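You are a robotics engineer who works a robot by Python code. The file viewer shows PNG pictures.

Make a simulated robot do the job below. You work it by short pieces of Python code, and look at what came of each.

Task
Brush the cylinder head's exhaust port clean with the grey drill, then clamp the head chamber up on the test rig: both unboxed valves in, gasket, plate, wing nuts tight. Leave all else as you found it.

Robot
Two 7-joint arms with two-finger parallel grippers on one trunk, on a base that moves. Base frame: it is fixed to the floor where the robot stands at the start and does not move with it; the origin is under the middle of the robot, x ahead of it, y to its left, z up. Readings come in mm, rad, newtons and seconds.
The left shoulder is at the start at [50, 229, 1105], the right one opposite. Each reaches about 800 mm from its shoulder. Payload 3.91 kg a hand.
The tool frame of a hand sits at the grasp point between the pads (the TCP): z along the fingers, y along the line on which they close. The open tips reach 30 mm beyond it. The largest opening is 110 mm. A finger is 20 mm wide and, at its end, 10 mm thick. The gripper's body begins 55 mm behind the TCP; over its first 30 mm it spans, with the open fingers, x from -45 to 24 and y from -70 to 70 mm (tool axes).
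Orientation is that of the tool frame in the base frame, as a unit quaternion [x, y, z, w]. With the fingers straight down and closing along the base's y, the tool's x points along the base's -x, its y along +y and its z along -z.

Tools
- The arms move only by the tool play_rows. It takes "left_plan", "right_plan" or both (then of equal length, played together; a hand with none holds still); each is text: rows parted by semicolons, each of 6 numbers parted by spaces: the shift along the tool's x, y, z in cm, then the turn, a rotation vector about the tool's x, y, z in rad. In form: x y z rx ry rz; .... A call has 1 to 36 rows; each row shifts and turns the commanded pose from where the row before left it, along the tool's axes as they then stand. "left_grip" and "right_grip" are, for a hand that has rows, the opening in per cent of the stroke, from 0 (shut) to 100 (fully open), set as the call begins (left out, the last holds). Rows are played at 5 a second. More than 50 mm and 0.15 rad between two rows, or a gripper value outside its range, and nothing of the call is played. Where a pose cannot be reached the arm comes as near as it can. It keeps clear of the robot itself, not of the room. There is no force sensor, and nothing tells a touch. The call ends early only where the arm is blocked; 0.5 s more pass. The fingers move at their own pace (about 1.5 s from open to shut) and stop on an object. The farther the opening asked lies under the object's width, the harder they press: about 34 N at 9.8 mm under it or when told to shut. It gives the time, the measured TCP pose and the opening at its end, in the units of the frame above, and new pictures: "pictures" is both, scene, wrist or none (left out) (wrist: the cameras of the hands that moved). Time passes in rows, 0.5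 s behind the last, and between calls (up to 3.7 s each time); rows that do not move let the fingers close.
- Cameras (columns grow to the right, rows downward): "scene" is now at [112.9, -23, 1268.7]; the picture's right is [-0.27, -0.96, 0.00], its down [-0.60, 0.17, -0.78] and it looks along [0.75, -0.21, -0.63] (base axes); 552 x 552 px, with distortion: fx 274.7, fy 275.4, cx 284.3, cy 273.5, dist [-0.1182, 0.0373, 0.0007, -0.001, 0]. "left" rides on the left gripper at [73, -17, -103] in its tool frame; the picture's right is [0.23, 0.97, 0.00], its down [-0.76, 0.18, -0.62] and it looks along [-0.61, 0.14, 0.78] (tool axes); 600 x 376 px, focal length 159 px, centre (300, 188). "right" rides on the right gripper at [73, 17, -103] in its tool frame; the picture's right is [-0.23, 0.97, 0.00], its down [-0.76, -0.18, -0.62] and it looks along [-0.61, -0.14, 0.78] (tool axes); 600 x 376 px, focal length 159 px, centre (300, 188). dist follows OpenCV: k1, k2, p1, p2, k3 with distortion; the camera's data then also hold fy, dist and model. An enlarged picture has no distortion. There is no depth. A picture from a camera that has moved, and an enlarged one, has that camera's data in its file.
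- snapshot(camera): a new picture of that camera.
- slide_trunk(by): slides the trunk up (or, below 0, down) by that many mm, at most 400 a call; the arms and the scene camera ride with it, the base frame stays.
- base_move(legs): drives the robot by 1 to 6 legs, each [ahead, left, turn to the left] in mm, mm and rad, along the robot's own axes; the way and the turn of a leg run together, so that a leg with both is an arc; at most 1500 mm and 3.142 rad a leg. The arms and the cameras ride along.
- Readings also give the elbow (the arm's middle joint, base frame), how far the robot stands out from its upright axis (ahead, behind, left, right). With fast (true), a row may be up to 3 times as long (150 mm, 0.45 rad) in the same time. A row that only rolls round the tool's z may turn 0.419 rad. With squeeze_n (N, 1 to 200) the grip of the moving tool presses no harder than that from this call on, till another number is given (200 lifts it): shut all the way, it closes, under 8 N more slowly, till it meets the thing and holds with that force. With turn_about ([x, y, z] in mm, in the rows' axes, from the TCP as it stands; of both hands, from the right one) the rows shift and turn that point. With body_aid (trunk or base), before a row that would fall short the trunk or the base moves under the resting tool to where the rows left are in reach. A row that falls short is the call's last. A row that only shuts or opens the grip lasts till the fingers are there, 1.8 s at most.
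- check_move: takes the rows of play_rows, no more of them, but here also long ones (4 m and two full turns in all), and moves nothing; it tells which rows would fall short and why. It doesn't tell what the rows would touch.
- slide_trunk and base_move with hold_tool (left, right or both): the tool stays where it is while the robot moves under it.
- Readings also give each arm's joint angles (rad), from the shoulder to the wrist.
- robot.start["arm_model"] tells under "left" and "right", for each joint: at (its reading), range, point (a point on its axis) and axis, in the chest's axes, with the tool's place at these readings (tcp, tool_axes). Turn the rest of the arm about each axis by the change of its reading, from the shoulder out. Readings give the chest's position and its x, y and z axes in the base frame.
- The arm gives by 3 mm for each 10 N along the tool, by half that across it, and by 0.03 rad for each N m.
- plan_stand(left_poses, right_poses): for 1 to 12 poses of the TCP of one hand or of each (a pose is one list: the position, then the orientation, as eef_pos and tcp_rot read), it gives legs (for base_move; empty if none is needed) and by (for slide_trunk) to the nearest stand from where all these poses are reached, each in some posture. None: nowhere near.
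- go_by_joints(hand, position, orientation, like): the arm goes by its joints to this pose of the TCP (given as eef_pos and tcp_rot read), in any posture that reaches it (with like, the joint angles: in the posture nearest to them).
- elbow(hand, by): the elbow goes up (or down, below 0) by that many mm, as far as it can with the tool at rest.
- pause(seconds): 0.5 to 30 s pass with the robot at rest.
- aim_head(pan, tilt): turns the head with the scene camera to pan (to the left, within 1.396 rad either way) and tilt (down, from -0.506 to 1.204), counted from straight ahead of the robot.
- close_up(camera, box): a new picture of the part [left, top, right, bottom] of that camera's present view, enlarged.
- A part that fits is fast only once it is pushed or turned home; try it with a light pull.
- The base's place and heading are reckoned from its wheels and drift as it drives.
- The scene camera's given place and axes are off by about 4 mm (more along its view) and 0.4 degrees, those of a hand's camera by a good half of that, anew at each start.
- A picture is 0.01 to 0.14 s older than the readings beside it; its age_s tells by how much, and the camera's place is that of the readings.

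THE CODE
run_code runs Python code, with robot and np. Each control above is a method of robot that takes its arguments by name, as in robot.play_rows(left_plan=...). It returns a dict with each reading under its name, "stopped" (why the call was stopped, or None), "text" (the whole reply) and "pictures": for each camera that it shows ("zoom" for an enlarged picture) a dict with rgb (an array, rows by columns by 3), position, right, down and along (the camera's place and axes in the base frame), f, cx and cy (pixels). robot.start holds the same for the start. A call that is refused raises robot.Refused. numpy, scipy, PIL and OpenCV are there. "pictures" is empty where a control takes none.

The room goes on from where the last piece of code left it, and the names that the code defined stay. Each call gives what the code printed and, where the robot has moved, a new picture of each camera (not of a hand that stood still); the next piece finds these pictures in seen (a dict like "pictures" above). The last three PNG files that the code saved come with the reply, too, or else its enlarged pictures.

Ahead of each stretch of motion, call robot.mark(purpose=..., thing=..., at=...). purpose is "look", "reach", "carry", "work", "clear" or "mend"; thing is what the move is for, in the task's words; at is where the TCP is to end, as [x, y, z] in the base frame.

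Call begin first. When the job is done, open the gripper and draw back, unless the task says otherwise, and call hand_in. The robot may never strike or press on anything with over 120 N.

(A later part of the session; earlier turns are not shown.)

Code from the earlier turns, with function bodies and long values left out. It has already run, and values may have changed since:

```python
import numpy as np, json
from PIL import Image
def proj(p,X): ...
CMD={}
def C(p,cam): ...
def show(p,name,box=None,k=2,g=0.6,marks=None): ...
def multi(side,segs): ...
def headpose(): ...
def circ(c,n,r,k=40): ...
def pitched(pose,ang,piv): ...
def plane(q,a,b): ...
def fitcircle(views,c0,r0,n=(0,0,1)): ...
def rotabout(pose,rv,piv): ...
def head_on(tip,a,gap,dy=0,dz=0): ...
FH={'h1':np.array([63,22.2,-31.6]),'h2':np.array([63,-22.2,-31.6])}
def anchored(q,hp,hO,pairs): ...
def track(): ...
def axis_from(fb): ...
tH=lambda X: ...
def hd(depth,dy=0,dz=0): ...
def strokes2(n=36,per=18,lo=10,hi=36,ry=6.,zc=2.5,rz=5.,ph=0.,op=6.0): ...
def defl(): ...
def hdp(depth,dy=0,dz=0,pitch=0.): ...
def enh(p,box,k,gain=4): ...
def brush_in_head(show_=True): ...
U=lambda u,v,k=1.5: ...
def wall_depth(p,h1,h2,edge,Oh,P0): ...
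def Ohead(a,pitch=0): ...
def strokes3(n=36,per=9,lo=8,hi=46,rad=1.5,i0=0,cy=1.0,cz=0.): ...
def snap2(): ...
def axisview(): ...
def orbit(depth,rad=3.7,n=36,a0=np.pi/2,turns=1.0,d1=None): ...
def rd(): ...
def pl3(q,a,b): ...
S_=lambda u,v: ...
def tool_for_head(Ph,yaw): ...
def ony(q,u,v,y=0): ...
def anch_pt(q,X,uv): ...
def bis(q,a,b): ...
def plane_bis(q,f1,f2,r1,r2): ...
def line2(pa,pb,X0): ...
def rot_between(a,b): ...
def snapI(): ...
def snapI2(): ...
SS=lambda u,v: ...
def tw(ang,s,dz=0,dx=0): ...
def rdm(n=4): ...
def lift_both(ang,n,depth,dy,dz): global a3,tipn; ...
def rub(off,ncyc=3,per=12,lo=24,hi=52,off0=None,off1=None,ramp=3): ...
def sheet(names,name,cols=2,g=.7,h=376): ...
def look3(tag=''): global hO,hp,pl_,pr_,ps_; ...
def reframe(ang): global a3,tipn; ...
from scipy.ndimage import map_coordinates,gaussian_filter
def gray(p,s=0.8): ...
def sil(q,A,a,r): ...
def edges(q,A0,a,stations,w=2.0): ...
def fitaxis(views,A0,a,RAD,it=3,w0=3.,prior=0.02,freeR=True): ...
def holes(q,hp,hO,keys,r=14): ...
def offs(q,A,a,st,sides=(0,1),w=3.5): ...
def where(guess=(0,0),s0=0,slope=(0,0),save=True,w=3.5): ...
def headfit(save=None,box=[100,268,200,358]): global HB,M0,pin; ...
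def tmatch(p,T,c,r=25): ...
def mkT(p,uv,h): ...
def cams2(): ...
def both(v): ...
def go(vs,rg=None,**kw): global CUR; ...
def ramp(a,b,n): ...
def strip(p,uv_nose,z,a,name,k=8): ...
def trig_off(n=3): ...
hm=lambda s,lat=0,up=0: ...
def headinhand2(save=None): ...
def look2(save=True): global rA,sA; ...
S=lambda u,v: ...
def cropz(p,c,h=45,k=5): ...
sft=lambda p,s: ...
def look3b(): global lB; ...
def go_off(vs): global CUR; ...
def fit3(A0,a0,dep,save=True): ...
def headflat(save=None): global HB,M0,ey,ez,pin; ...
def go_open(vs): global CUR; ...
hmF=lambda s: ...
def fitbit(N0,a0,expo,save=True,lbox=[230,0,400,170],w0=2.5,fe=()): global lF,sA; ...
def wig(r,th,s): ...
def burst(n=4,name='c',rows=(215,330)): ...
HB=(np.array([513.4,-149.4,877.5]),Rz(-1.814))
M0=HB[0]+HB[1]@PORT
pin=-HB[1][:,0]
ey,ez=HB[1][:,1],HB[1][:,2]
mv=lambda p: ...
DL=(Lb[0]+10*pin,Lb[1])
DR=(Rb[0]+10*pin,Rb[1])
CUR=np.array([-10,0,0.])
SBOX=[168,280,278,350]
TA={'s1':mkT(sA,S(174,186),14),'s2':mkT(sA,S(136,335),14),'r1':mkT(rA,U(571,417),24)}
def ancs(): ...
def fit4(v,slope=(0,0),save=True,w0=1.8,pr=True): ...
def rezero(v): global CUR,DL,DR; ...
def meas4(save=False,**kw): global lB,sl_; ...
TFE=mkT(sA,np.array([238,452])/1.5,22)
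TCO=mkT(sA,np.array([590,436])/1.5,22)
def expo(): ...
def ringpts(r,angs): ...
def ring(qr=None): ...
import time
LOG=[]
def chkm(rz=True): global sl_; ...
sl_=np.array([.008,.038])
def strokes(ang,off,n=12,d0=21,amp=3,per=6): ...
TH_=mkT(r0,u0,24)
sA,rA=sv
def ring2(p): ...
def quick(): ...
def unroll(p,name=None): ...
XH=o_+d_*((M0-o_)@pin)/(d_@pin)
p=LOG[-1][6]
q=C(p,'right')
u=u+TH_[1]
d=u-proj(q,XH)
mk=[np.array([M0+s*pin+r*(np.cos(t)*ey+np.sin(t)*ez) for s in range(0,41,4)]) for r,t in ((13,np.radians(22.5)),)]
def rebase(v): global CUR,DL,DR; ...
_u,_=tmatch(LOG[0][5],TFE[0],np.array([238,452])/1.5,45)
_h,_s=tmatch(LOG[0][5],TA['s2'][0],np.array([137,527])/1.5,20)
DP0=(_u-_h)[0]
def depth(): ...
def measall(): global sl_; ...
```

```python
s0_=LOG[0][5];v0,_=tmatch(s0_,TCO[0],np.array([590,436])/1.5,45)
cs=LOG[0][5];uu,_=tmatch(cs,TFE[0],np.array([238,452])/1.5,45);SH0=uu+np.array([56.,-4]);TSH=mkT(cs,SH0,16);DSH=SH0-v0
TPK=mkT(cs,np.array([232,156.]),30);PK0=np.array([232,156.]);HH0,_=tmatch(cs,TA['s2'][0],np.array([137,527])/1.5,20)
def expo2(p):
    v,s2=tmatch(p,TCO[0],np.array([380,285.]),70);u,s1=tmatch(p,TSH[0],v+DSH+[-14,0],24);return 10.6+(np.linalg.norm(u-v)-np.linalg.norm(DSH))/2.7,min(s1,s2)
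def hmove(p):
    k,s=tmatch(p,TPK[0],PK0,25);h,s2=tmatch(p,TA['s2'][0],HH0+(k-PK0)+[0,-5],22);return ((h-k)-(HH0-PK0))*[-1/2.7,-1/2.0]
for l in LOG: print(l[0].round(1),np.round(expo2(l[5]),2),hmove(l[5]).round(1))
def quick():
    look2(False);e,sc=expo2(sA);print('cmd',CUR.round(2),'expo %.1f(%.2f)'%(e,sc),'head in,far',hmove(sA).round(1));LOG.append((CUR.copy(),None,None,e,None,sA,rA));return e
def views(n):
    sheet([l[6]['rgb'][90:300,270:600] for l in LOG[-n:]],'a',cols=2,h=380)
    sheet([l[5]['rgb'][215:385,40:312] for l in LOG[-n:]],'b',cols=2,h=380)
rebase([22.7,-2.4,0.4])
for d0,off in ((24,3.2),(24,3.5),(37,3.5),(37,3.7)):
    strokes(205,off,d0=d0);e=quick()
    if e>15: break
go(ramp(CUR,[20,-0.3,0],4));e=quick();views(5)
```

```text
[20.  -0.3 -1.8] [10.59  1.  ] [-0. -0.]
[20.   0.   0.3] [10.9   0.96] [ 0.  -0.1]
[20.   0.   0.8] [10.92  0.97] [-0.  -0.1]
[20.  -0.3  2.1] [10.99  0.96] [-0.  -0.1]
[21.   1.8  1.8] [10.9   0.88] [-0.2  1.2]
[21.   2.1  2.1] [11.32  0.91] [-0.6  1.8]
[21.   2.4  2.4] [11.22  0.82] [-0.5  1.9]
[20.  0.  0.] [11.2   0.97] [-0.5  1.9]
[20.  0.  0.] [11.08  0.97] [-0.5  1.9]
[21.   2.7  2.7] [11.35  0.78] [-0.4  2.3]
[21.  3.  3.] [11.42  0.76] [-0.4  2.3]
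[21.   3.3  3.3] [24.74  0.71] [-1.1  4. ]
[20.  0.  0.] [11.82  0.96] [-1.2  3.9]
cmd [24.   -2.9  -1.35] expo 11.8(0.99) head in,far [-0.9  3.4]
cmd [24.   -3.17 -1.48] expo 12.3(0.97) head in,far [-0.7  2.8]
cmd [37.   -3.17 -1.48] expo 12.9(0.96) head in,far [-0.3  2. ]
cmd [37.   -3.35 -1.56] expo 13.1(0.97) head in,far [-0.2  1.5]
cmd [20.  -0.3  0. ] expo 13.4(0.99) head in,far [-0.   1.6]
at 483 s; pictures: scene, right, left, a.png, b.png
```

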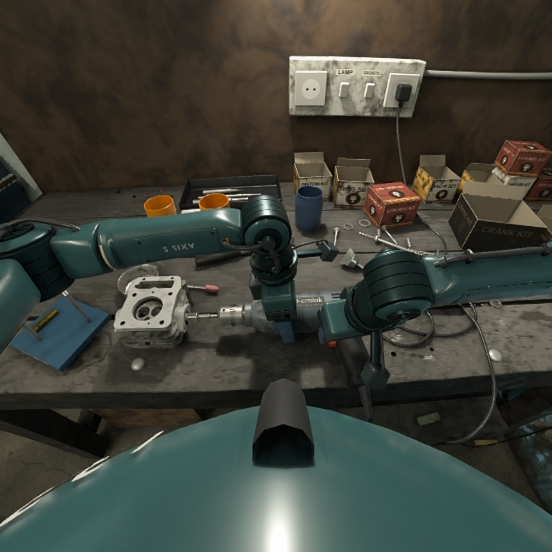

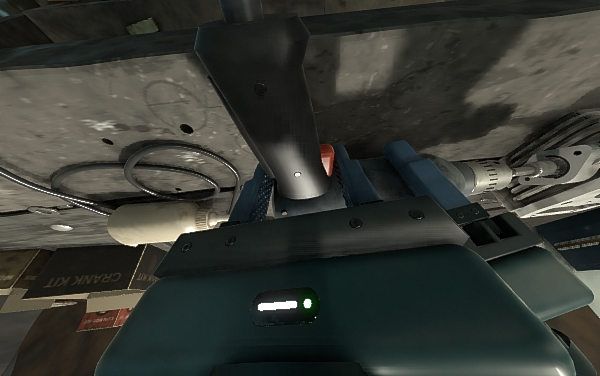

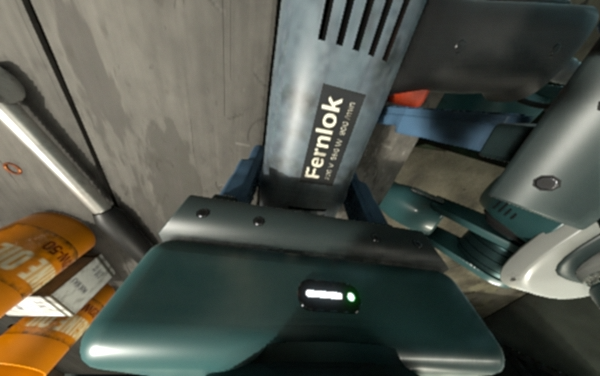

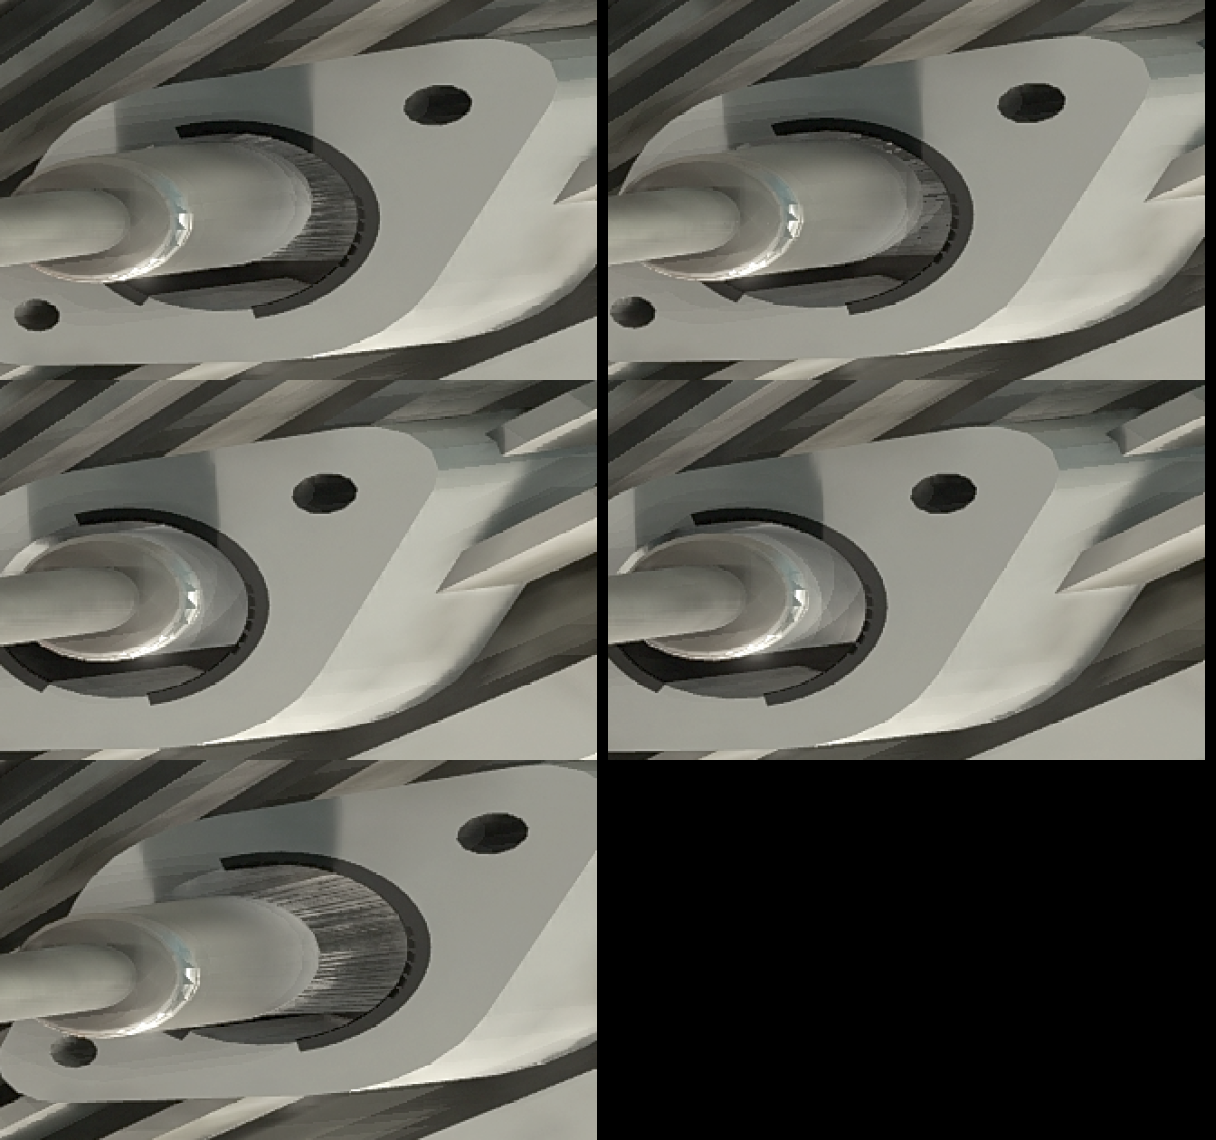

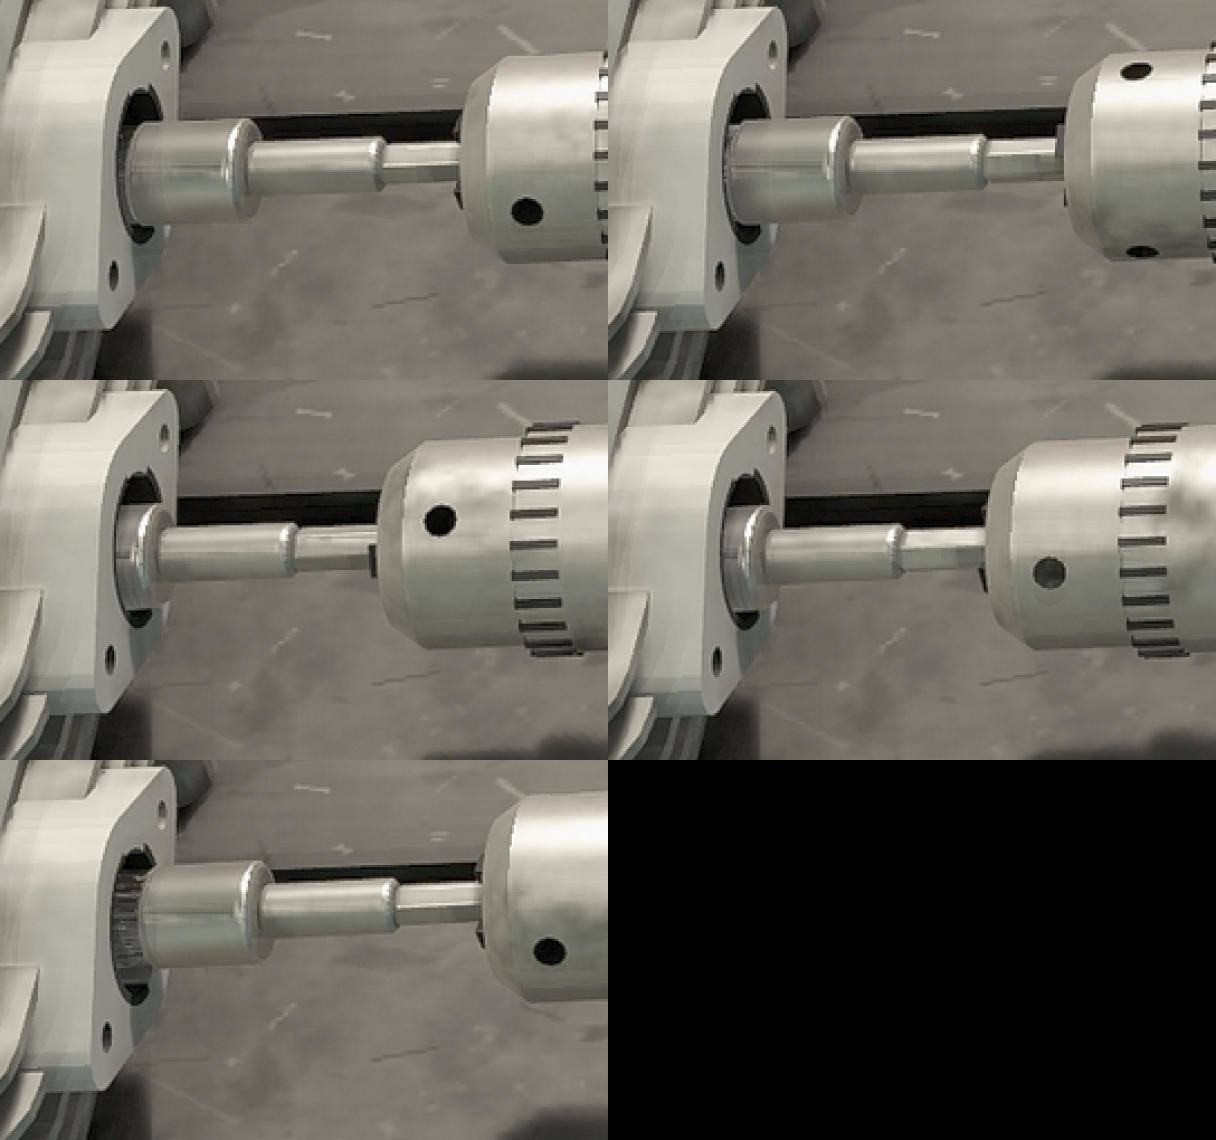

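```python
RBOX=[466,125,596,206]
def now(): return time.time()
def dwell(T,emax,tag=''):
    t0=now();out=[]
    while True:
        look2(False);e,sc=expo2(sA);hm=hmove(sA);LOG.append((CUR.copy(),None,None,e,None,sA,rA));out.append((round(now()-t0,1),round(e,1),round(hm[1],1)))
        if now()-t0>T or (e>emax and sc>.85): break
    print(tag,CUR.round(1),[(float(a_),float(b_),float(c_)) for a_,b_,c_ in out]);return e
def aim(ang,off,d0,n=5):
    t=np.radians(ang);go(ramp(CUR,[d0,off*np.cos(t),off*np.sin(t)],n))
r_,s_=measall()
n0=len(LOG);aim(100,3.2,15,6);e=dwell(4,16);r1,s1=meas4(w0=2.5)
go(ramp(CUR,[16,0,0],3));quick()
idx=np.linspace(n0,len(LOG)-1,6).round().astype(int)
def views(idx):
    sheet([LOG[i][6]['rgb'][90:300,270:600] for i in idx],'a',cols=2,h=340)
    sheet([LOG[i][5]['rgb'][215:385,40:312] for i in idx],'b',cols=2,h=340)
views(idx)
```

```text
head [ 513.7 -149.8  877.5] yaw -1.802 rms 0.04 | free: z 877.6 pitch 0.001 roll -0.001 rms 0.03
tip far 1.75 up -0.94 slope [0.013 0.003] res 0.12 [(array([-0.8,  1.8]), 2), (array([-1.4,  1.8]), 1)]
tip far 2.52 up -1.68 slope [-0.001  0.018] res 0.07 [(array([-0.8,  1.8]), 2), (array([-1.4,  1.8]), 1)]
depth 19.9(0.93) expo [13.61  0.93]
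 [15.  -0.6  3.2] [(2.8, 14.3, 1.4), (6.1, 14.9, 0.5)]
tip far 1.61 up -1.61 slope [-0.013  0.053] res 0.16 [(array([-2.1,  5.2]), 2), (array([ 5.3, -8.4]), 1)]
cmd [16.  0.  0.] expo 14.9(0.97) head in,far [ 0.8 -0.4]
at 494 s; pictures: scene, right, left, a.png, b.png
```

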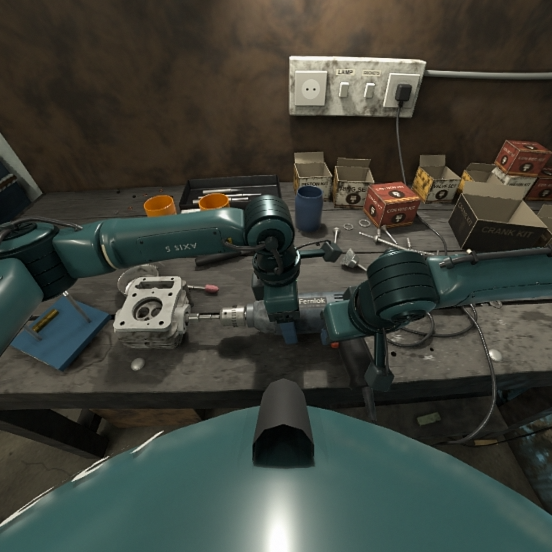

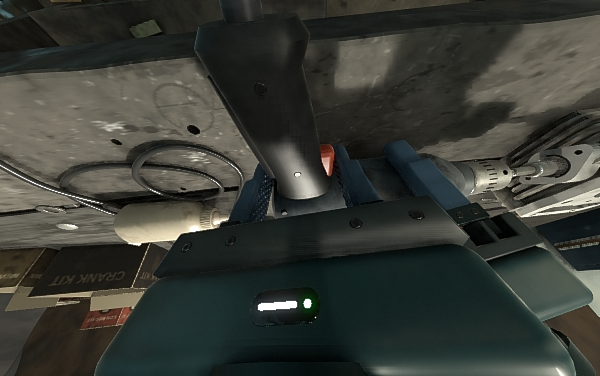

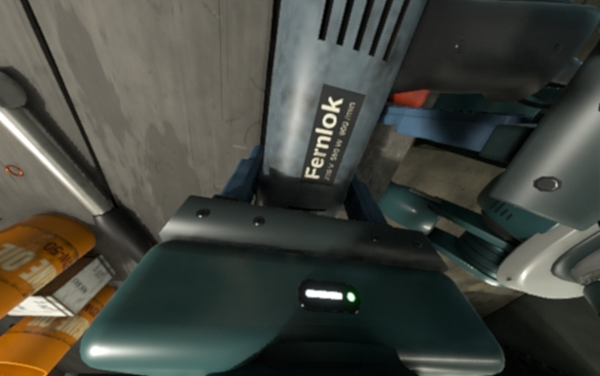

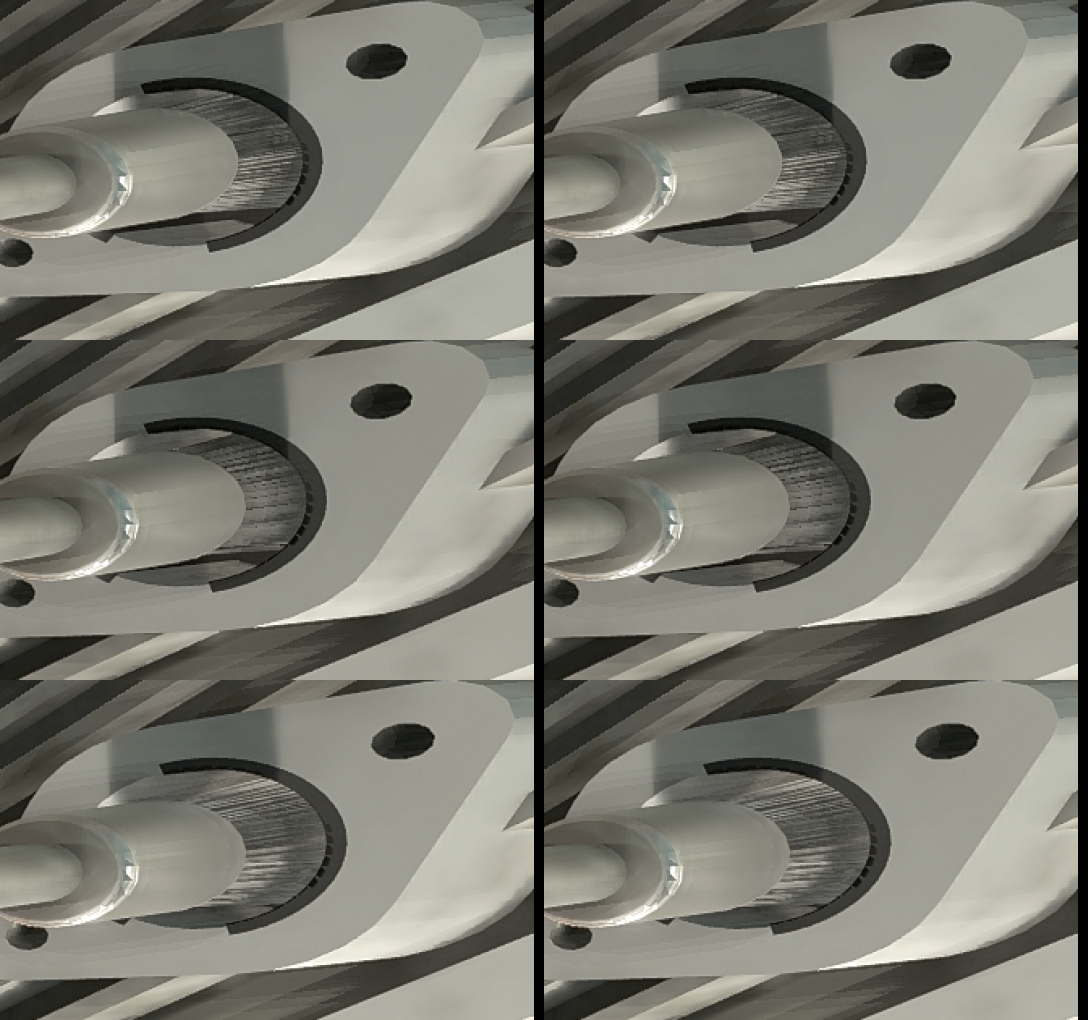

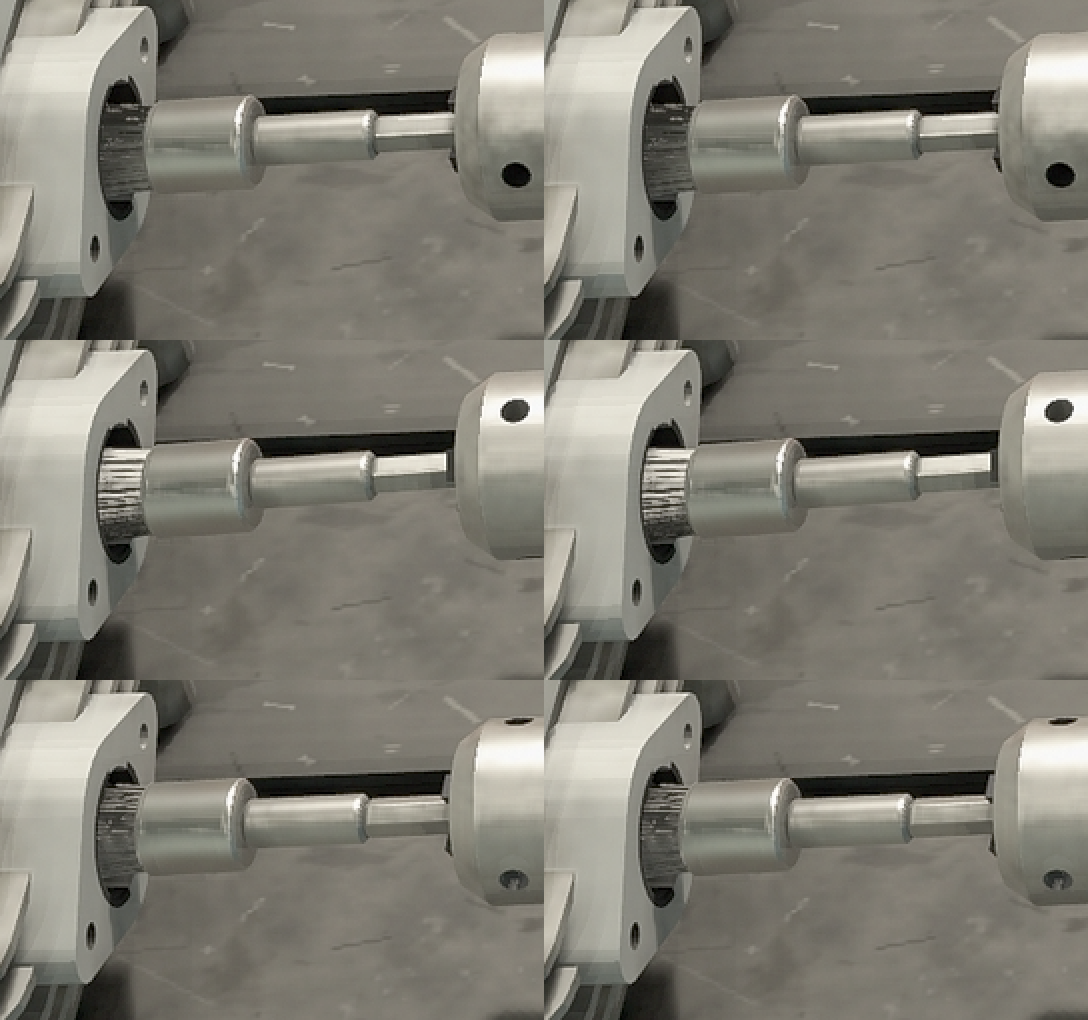

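```python
def anchor_pair(ps,pr):
    """cameras shifted so that the flange's near hole (and the far one) sit where the head model has them"""
    hp,hO=HB;qs=C(ps,'scene');qr=C(pr,'right')
    k,s=tmatch(ps,TPK[0],PK0,25);h,s2=tmatch(ps,TA['s2'][0],HH0+(k-PK0)+[0,-2],22);d=h+TA['s2'][1]-proj(qs,hp+hO@FH['h2']);qs['cx']+=d[0];qs['cy']+=d[1]
    u=proj(qr,hp+hO@FH['h2']);m,s3=tmatch(pr,TH_[0],u,30);d=m+TH_[1]-u;qr['cx']+=d[0];qr['cy']+=d[1]
    return qs,qr
def ferr(ps,pr,d0,save=None,sl=(0.01,0.01)):
    qs,qr=anchor_pair(ps,pr);a=-pin+sl[0]*ey+sl[1]*ez;a/=np.linalg.norm(a);Rf=8.65
    def model(q,F):
        v=np.array(q['position'])-F;n1=v-(v@a)*a;n1/=np.linalg.norm(n1);n2=np.cross(a,n1);out=[]
        for t in np.radians(np.arange(-50,51,10)):
            X=F+Rf*(np.cos(t)*n1+np.sin(t)*n2);out.append((X,X+(-np.sin(t)*n1+np.cos(t)*n2),X-a))
        for s in (3,6,9,12,15):
            for sg in (0,1): out.append((sil(q,F+s*a,a,Rf)[sg],sil(q,F+(s+1)*a,a,Rf)[sg],sil(q,F+s*a,a,Rf+1)[sg]))
        return out
    F0=M0+(d0-23)*pin;best=None;G=[]
    for q in (qs,qr):
        g=gray(q,1.0);gy,gx=np.gradient(g);m=model(q,F0);U0=np.array([proj(q,x[0]) for x in m]);Tn=np.array([proj(q,x[1]) for x in m])-U0
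        N=np.c_[-Tn[:,1],Tn[:,0]];N/=np.linalg.norm(N,axis=1)[:,None]
        J=np.stack([np.array([proj(q,x[0]) for x in model(q,F0+e)])-U0 for e in (pin,ey,ez)],-1);G.append((gx,gy,U0,Tn,N,J))
    def score(D):
        tot=0
        for gx,gy,U0,Tn,N,J in G:
            Uu=U0[None]+np.einsum('pij,nj->npi',J,D);v=0
            for k in (-.6,0,.6):
                c=[(Uu[...,1]+k*Tn[:,1]),(Uu[...,0]+k*Tn[:,0])];v=v+map_coordinates(gx,c,order=1,mode='nearest')*N[:,0]+map_coordinates(gy,c,order=1,mode='nearest')*N[:,1]
            v=np.clip(v/3,-.05,.05);tot=tot+np.abs(v[:,:11].sum(1))+np.abs(v[:,11:]).sum(1)
        return tot
    D=np.stack(np.meshgrid(np.arange(-4,4.1,.4),np.arange(-4,4.1,.3),np.arange(-4,4.1,.3)),-1).reshape(-1,3);x=D[score(D).argmax()]
    D=x+np.stack(np.meshgrid(*[np.arange(-.4,.41,.1)]*3),-1).reshape(-1,3);sc=score(D);x=D[sc.argmax()]
    if save is not None:
        F=F0+x[0]*pin+x[1]*ey+x[2]*ez
        for q,box,k in ((qs,[70,250,230,370],3),(qr,[300,120,540,300],2)):
            show(q,'tmp',box,k,.7,[np.array([m[0] for m in model(q,F)])]);save.append(np.array(Image.open('tmp.png')))
    return np.array([d0+x[0],x[1],x[2]]),float(sc.max())
ims=[]
for i,l in enumerate(LOG):
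    if l[0][0]<23:
        v,sc=ferr(l[5],l[6],l[0][0]+(0 if i<13 else 1),ims if i in (0,4,10,12,len(LOG)-3,len(LOG)-2,len(LOG)-1) else None);print(i,l[0].round(1),v.round(1),'%.2f'%sc,hmove(l[5]).round(1))
Image.fromarray(np.concatenate([np.concatenate(ims[i:i+4],1) for i in range(0,12,4)],0)).save('a.png')
```

```text
0 [20.  -0.3 -1.8] [24.  -1.1  1.7] 1.43 [-0. -0.]
1 [20.   0.   0.3] [24.3 -1.7  0.5] 1.43 [ 0.  -0.1]
2 [20.   0.   0.8] [24.1  0.1  2. ] 1.44 [-0.  -0.1]
3 [20.  -0.3  2.1] [24.2 -0.   1.9] 1.47 [-0.  -0.1]
4 [21.   1.8  1.8] [22.   2.7  0.9] 1.42 [-0.2  1.2]
5 [21.   2.1  2.1] [24.9  2.   0.9] 1.49 [-0.6  1.8]
6 [21.   2.4  2.4] [25.2  3.7  0.2] 1.44 [-0.5  1.9]
7 [20.  0.  0.] [23.3 -2.7  3.5] 1.24 [-0.5  1.9]
8 [20.  0.  0.] [23.5 -2.5  3.5] 1.30 [-0.5  1.9]
9 [21.   2.7  2.7] [22.1  2.4  1.1] 1.60 [-0.4  2.3]
10 [21.  3.  3.] [25.4  3.6 -0. ] 1.55 [-0.4  2.3]
11 [21.   3.3  3.3] [25.2  2.1  0.9] 1.59 [-1.1  4. ]
12 [20.  0.  0.] [24.2 -0.6 -1.7] 1.37 [-1.2  3.9]
17 [20.  -0.3  0. ] [20.8  2.2 -1.7] 1.59 [-0.   1.6]
18 [15.  -0.6  3.2] [15.7 -1.5  0.2] 1.30 [0.  1.4]
19 [15.  -0.6  3.2] [16.5 -1.   0.3] 1.31 [0.4 0.5]
20 [16.  0.  0.] [17.4  1.3 -0.5] 1.45 [ 0.8 -0.4]
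at 494 s; pictures: tmp.png, a.png
```

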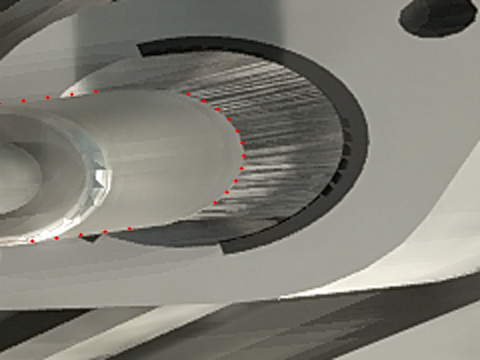

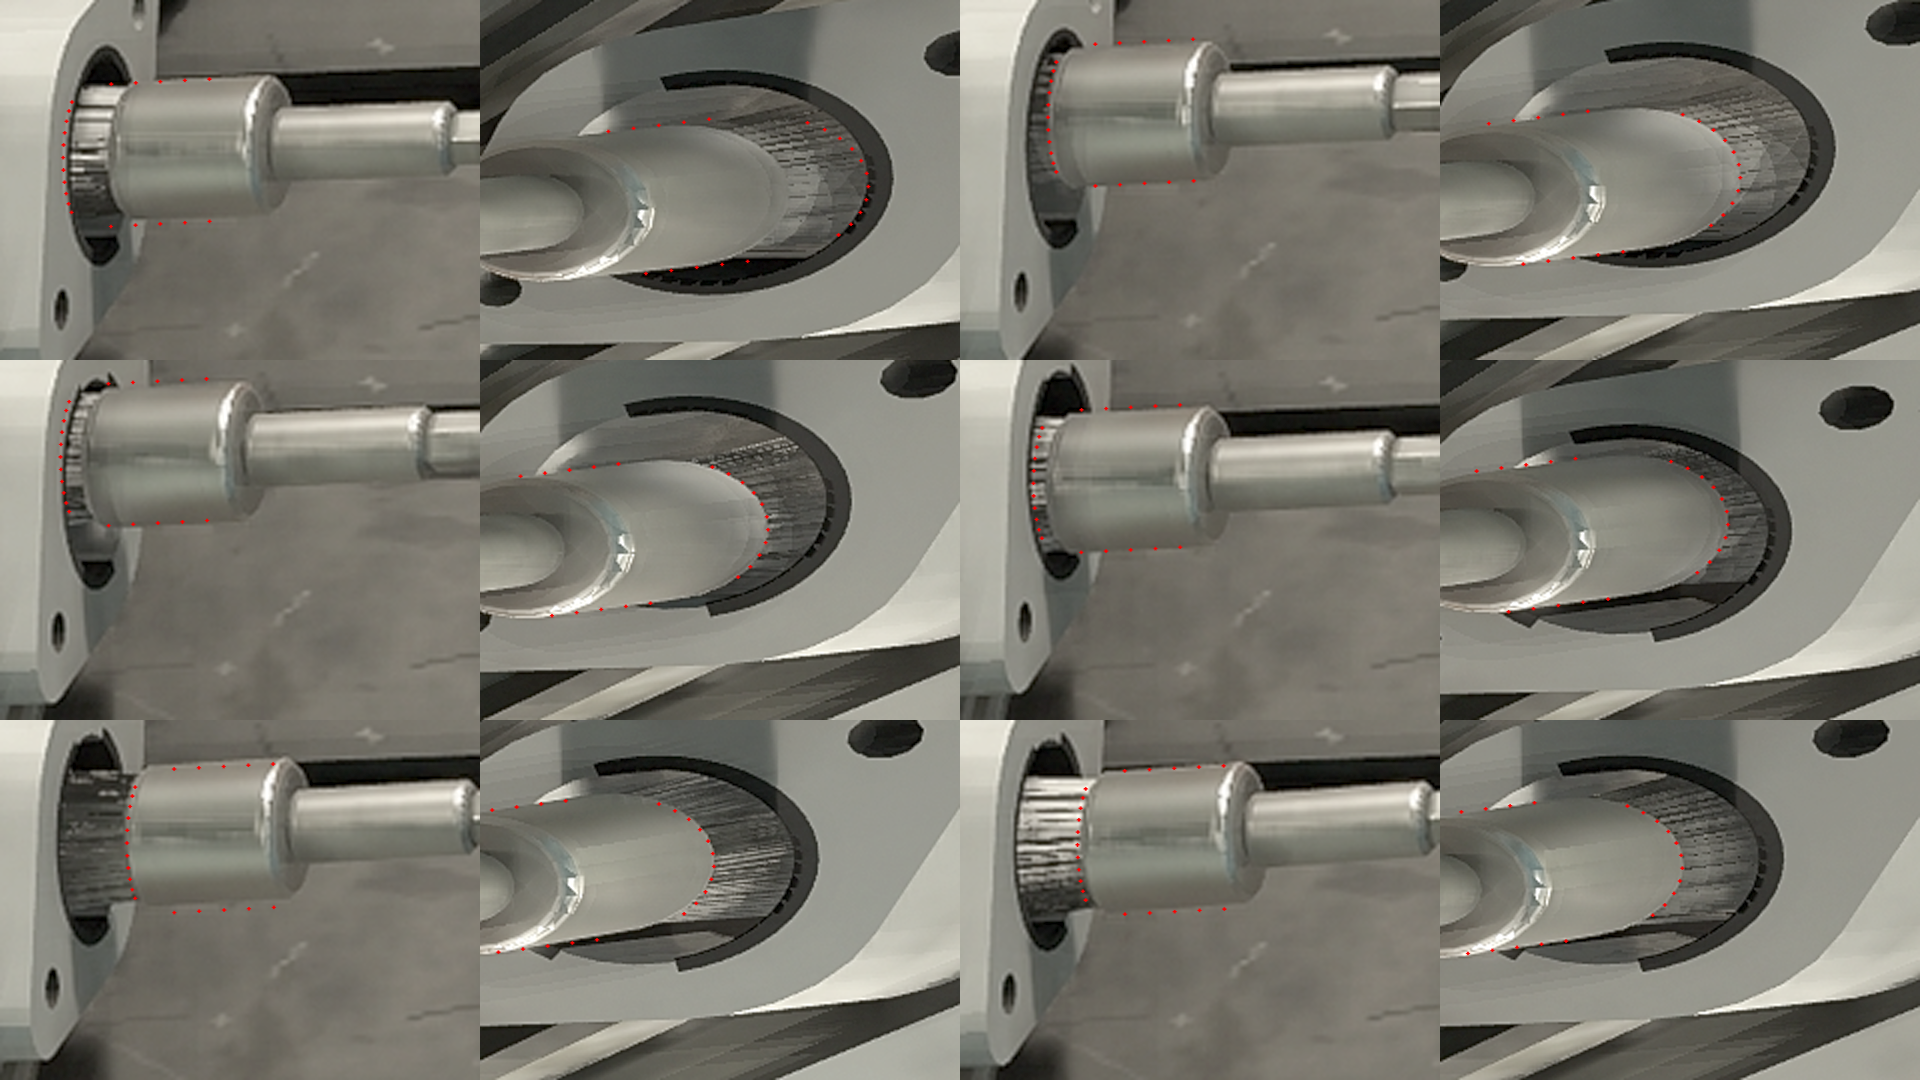

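```python
def expo2(p):
    v,s2=tmatch(p,TCO[0],np.array([388-2.7*(CUR[0]-20),285.]),45);u,s1=tmatch(p,TSH[0],v+DSH+[-14,0],24);return 10.6+(np.linalg.norm(u-v)-np.linalg.norm(DSH))/2.7,min(s1,s2)
def qs_():
    global sA
    sA=robot.close_up(camera='scene',box=SBOX)['pictures']['zoom'];e,sc=expo2(sA);hm=hmove(sA);SL.append(sA);print('cmd',CUR.round(1),'expo %.1f(%.2f)'%(e,sc),'head in,far',hm.round(1));return e,hm
SL=[]
rebase([17,0.5,-0.3])
robot.mark(purpose='mend',thing='brush bit, seating it against the end of the port',at=[float(x) for x in both([48,0,-3])[1][0]])
go(ramp(CUR,[44,0,-0.5],6)+ramp([44,0,-.5],[48,0,-3.2],5));e,h0=qs_()
for d in (50,52,54,56):
    go(ramp(CUR,[d,0,-3.5],4));e,hm=qs_()
    if e<11.1 or hm[0]-h0[0]>3: break
go(ramp(CUR,[CUR[0]-1,0,0],6));e,hm=qs_()
sheet([p['rgb'][215:385,20:292] for p in SL],'a',cols=2,h=340)
```

```text
cmd [48.   0.  -3.2] expo 14.2(0.94) head in,far [ 0.8 -0.3]
cmd [50.   0.  -3.5] expo 12.4(0.92) head in,far [ 1.2 -0.2]
cmd [52.   0.  -3.5] expo 10.7(0.91) head in,far [ 1.2 -0.1]
cmd [51.  0.  0.] expo 10.7(0.90) head in,far [ 1.1 -0.1]
at 502 s; pictures: scene, right, left, a.png
```

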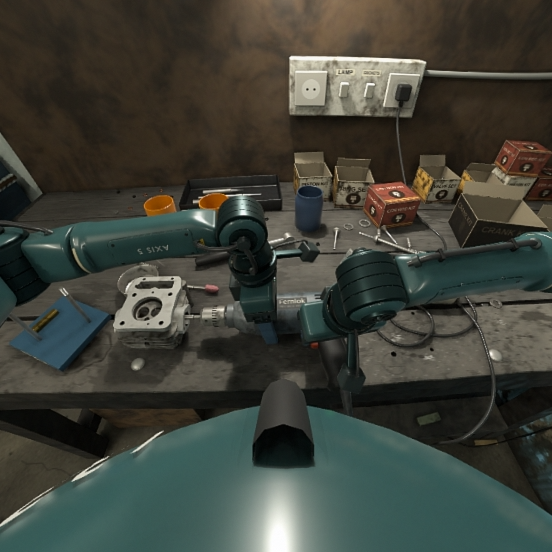

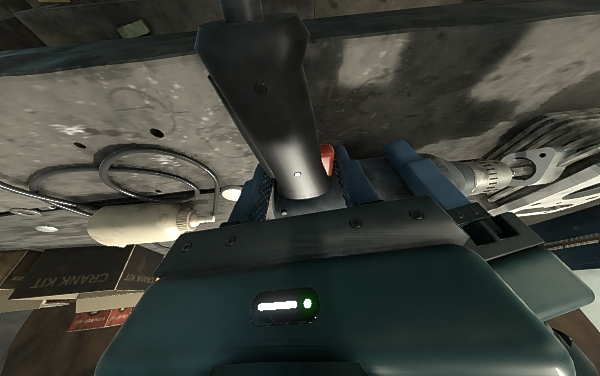

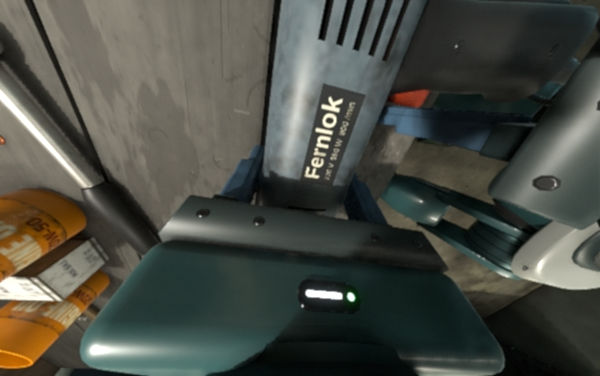

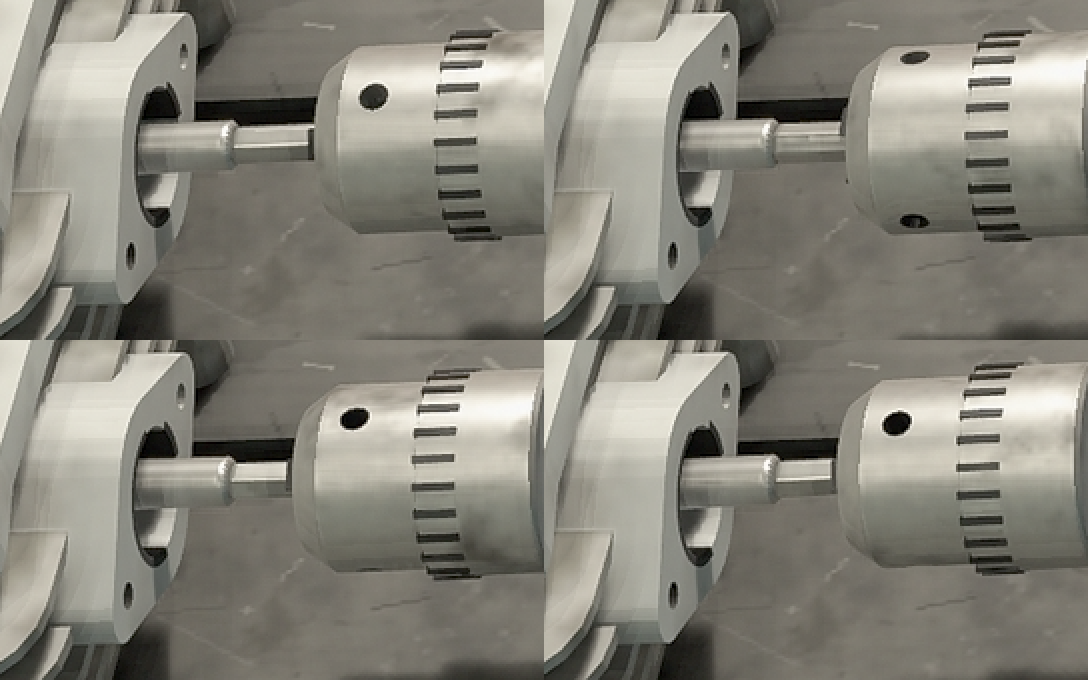

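```python
rebase([47.7,0,0])
robot.mark(purpose='work',thing='exhaust port, brushing with the drill',at=[float(x) for x in both([14,0,0])[1][0]])
go(ramp(CUR,[14,0,0],8));headflat()
ims=[];V=[]
for i in range(3):
    look2(False);v,sc=ferr(sA,rA,CUR[0],ims);V.append(v);print(v.round(1),'%.2f'%sc,np.round(expo2(sA),2),hmove(sA).round(1))
Image.fromarray(np.concatenate([np.concatenate(ims[i:i+2],1) for i in range(0,6,2)],0)).save('a.png')
```

```text
head [ 513.4 -149.3  877.5] yaw -1.811 rms 0.05 | free: z 877.5 pitch 0.001 roll -0.001 rms 0.03
[15.6  0.8  1.8] 1.20 [13.12  0.95] [1.5 0.5]
[15.1  0.7  1.9] 1.39 [13.13  0.96] [1.5 0.5]
[15.   0.4  1.7] 1.28 [13.12  0.96] [1.5 0.5]
at 507 s; pictures: scene, right, left, tmp.png, a.png
```

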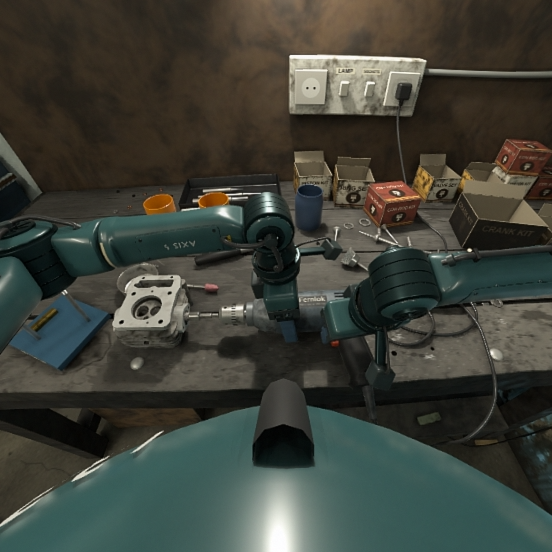

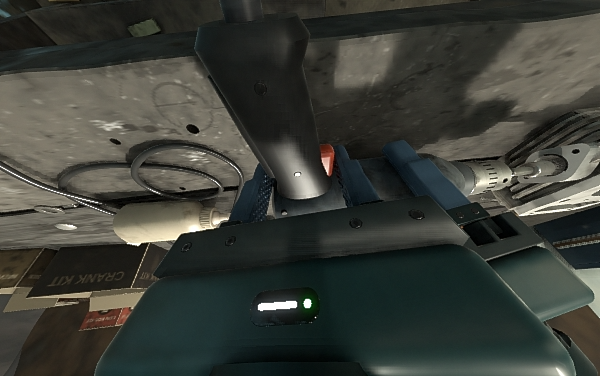

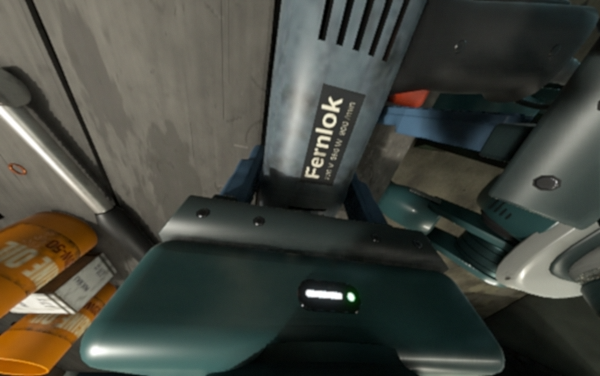

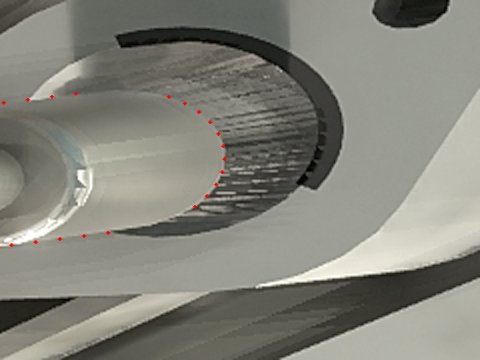

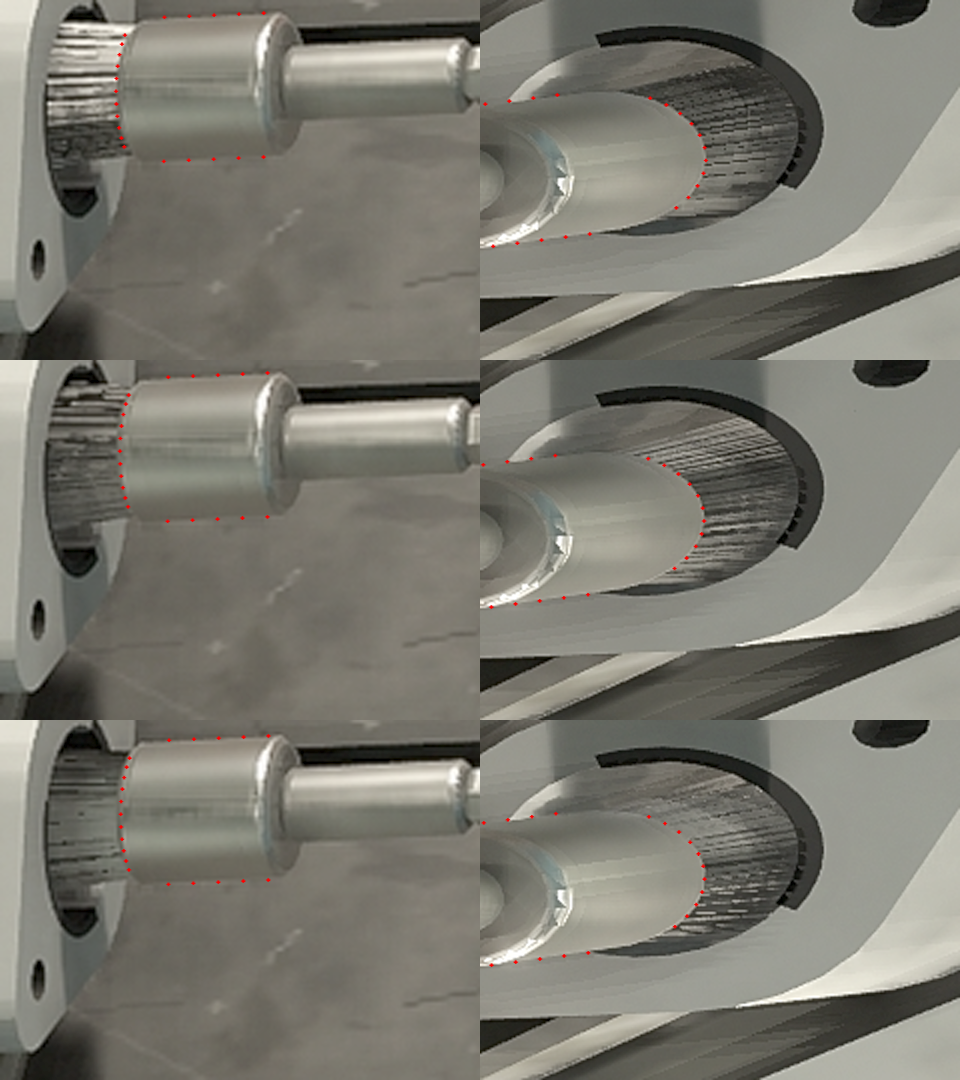

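```python
def refit():
    T=M0+CUR[0]*pin+CUR[1]*ey+CUR[2]*ez;headflat();rebase([(T-M0)@pin,(T-M0)@ey,(T-M0)@ez]);print('tip now',CUR.round(1))
def lin(a,b,n): return [np.array(a,float)+(np.array(b,float)-a)*i/n for i in range(1,n+1)]
rebase([15.2,0.6,2.0]);n0=len(LOG);e0=13.1
for tgt,n in (([14,-4.0,3.2],10),([13,-7.0,0],10),([12,-8.0,-4.0],10)):
    go(lin(CUR,tgt,n));e=quick()
    if e>18.5: break
dy=0.77*(hmove(sA)[1]-0.5)
go(ramp(CUR,[CUR[0],dy,0],3));e=quick();refit();views(range(n0,len(LOG)))
```

```text
cmd [14.  -4.   3.2] expo 15.9(0.96) head in,far [ 3.6 -4.4]
cmd [13. -7.  0.] expo 24.9(0.89) head in,far [ 4.1 -5.6]
cmd [13.   -4.69  0.  ] expo 24.7(0.90) head in,far [ 4.1 -5.6]
head [ 511.3 -148.4  877.5] yaw -1.857 rms 0.04 | free: z 877.5 pitch 0.001 roll -0.001 rms 0.04
tip now [12.6 -0.  -0. ]
at 516 s; pictures: scene, right, left, a.png, b.png
```

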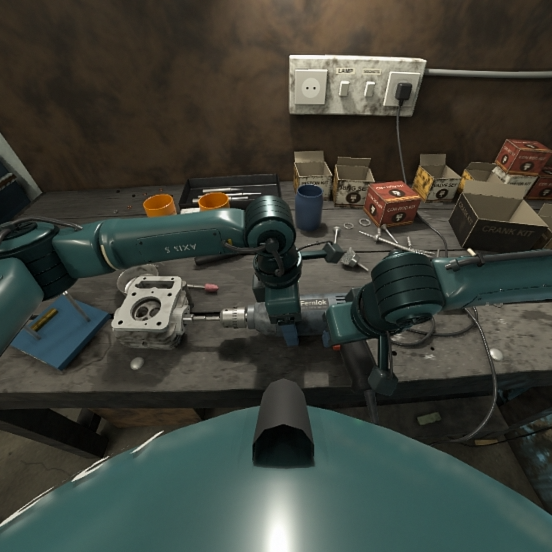

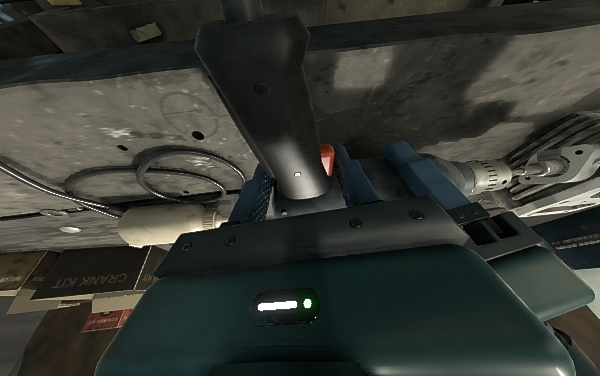

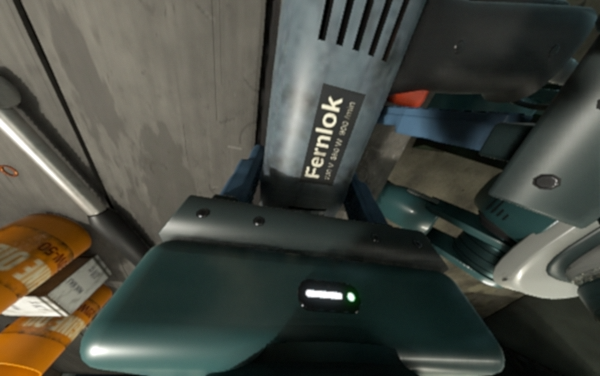

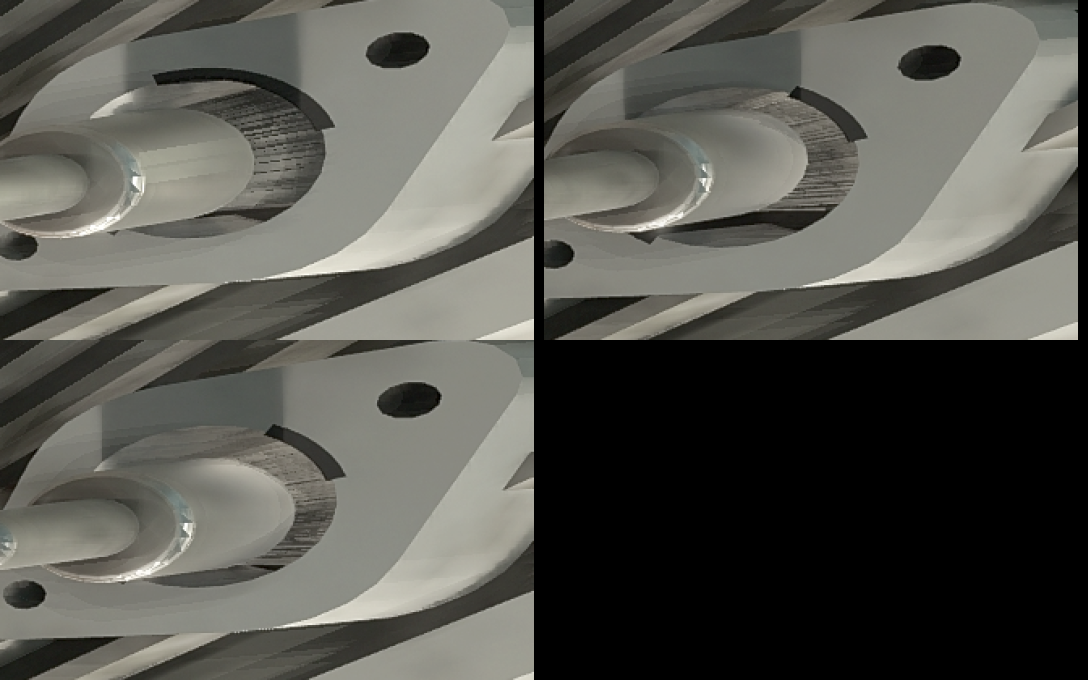

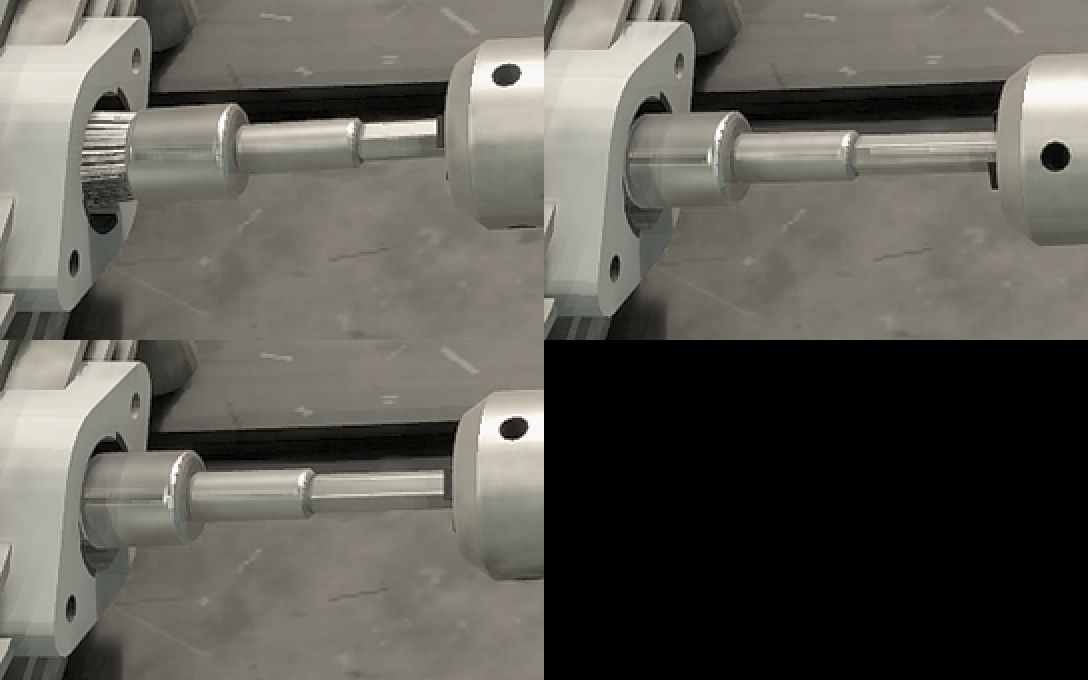

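```python
def reseat(e,load=3.2,pre=None):
    """CUR[0] is the tip's depth as of a bit that is home"""
    dend=47.5-(e-10.7)
    robot.mark(purpose='mend',thing='brush bit, seating it against the end of the port',at=[float(x) for x in both([48,0,-3])[1][0]])
    a=[dend-2,0,-0.3];n=int(np.clip(abs(a[0]-CUR[0])/5,2,6))
    go(ramp(CUR,a,n)+lin(a,[min(dend+3,48),0,-load*(0.7 if e>20 else 1)],5));e,h0=qs_()
    for k in range(9):
        if e<11.1: break
        st=min(3.5,max(1.5,e-10.7));go(lin(CUR,[CUR[0]+st,0,-load],4));e,hm=qs_()
        if hm[0]-h0[0]>4: break
    return e
rebase([12.6-2.4,0,0]);SL=[]
e=reseat(24.7);go(ramp(CUR,[CUR[0]-2,0,-0.8],5));e,hm=qs_()
sheet([p['rgb'][215:385,20:292] for p in SL],'a',cols=3,h=260)
```

```text
cmd [36.5  0.  -2.2] expo 23.7(0.91) head in,far [ 4.5 -5.6]
cmd [40.   0.  -3.2] expo 17.9(0.94) head in,far [ 6.2 -6. ]
cmd [43.5  0.  -3.2] expo 17.9(0.93) head in,far [ 6.3 -6. ]
cmd [47.   0.  -3.2] expo 15.6(0.91) head in,far [ 6.3 -5.9]
cmd [50.5  0.  -3.2] expo 11.0(0.92) head in,far [ 6.3 -5.9]
cmd [48.5  0.  -0.8] expo 11.0(0.90) head in,far [ 6.4 -6.2]
at 526 s; pictures: scene, right, left, a.png
```

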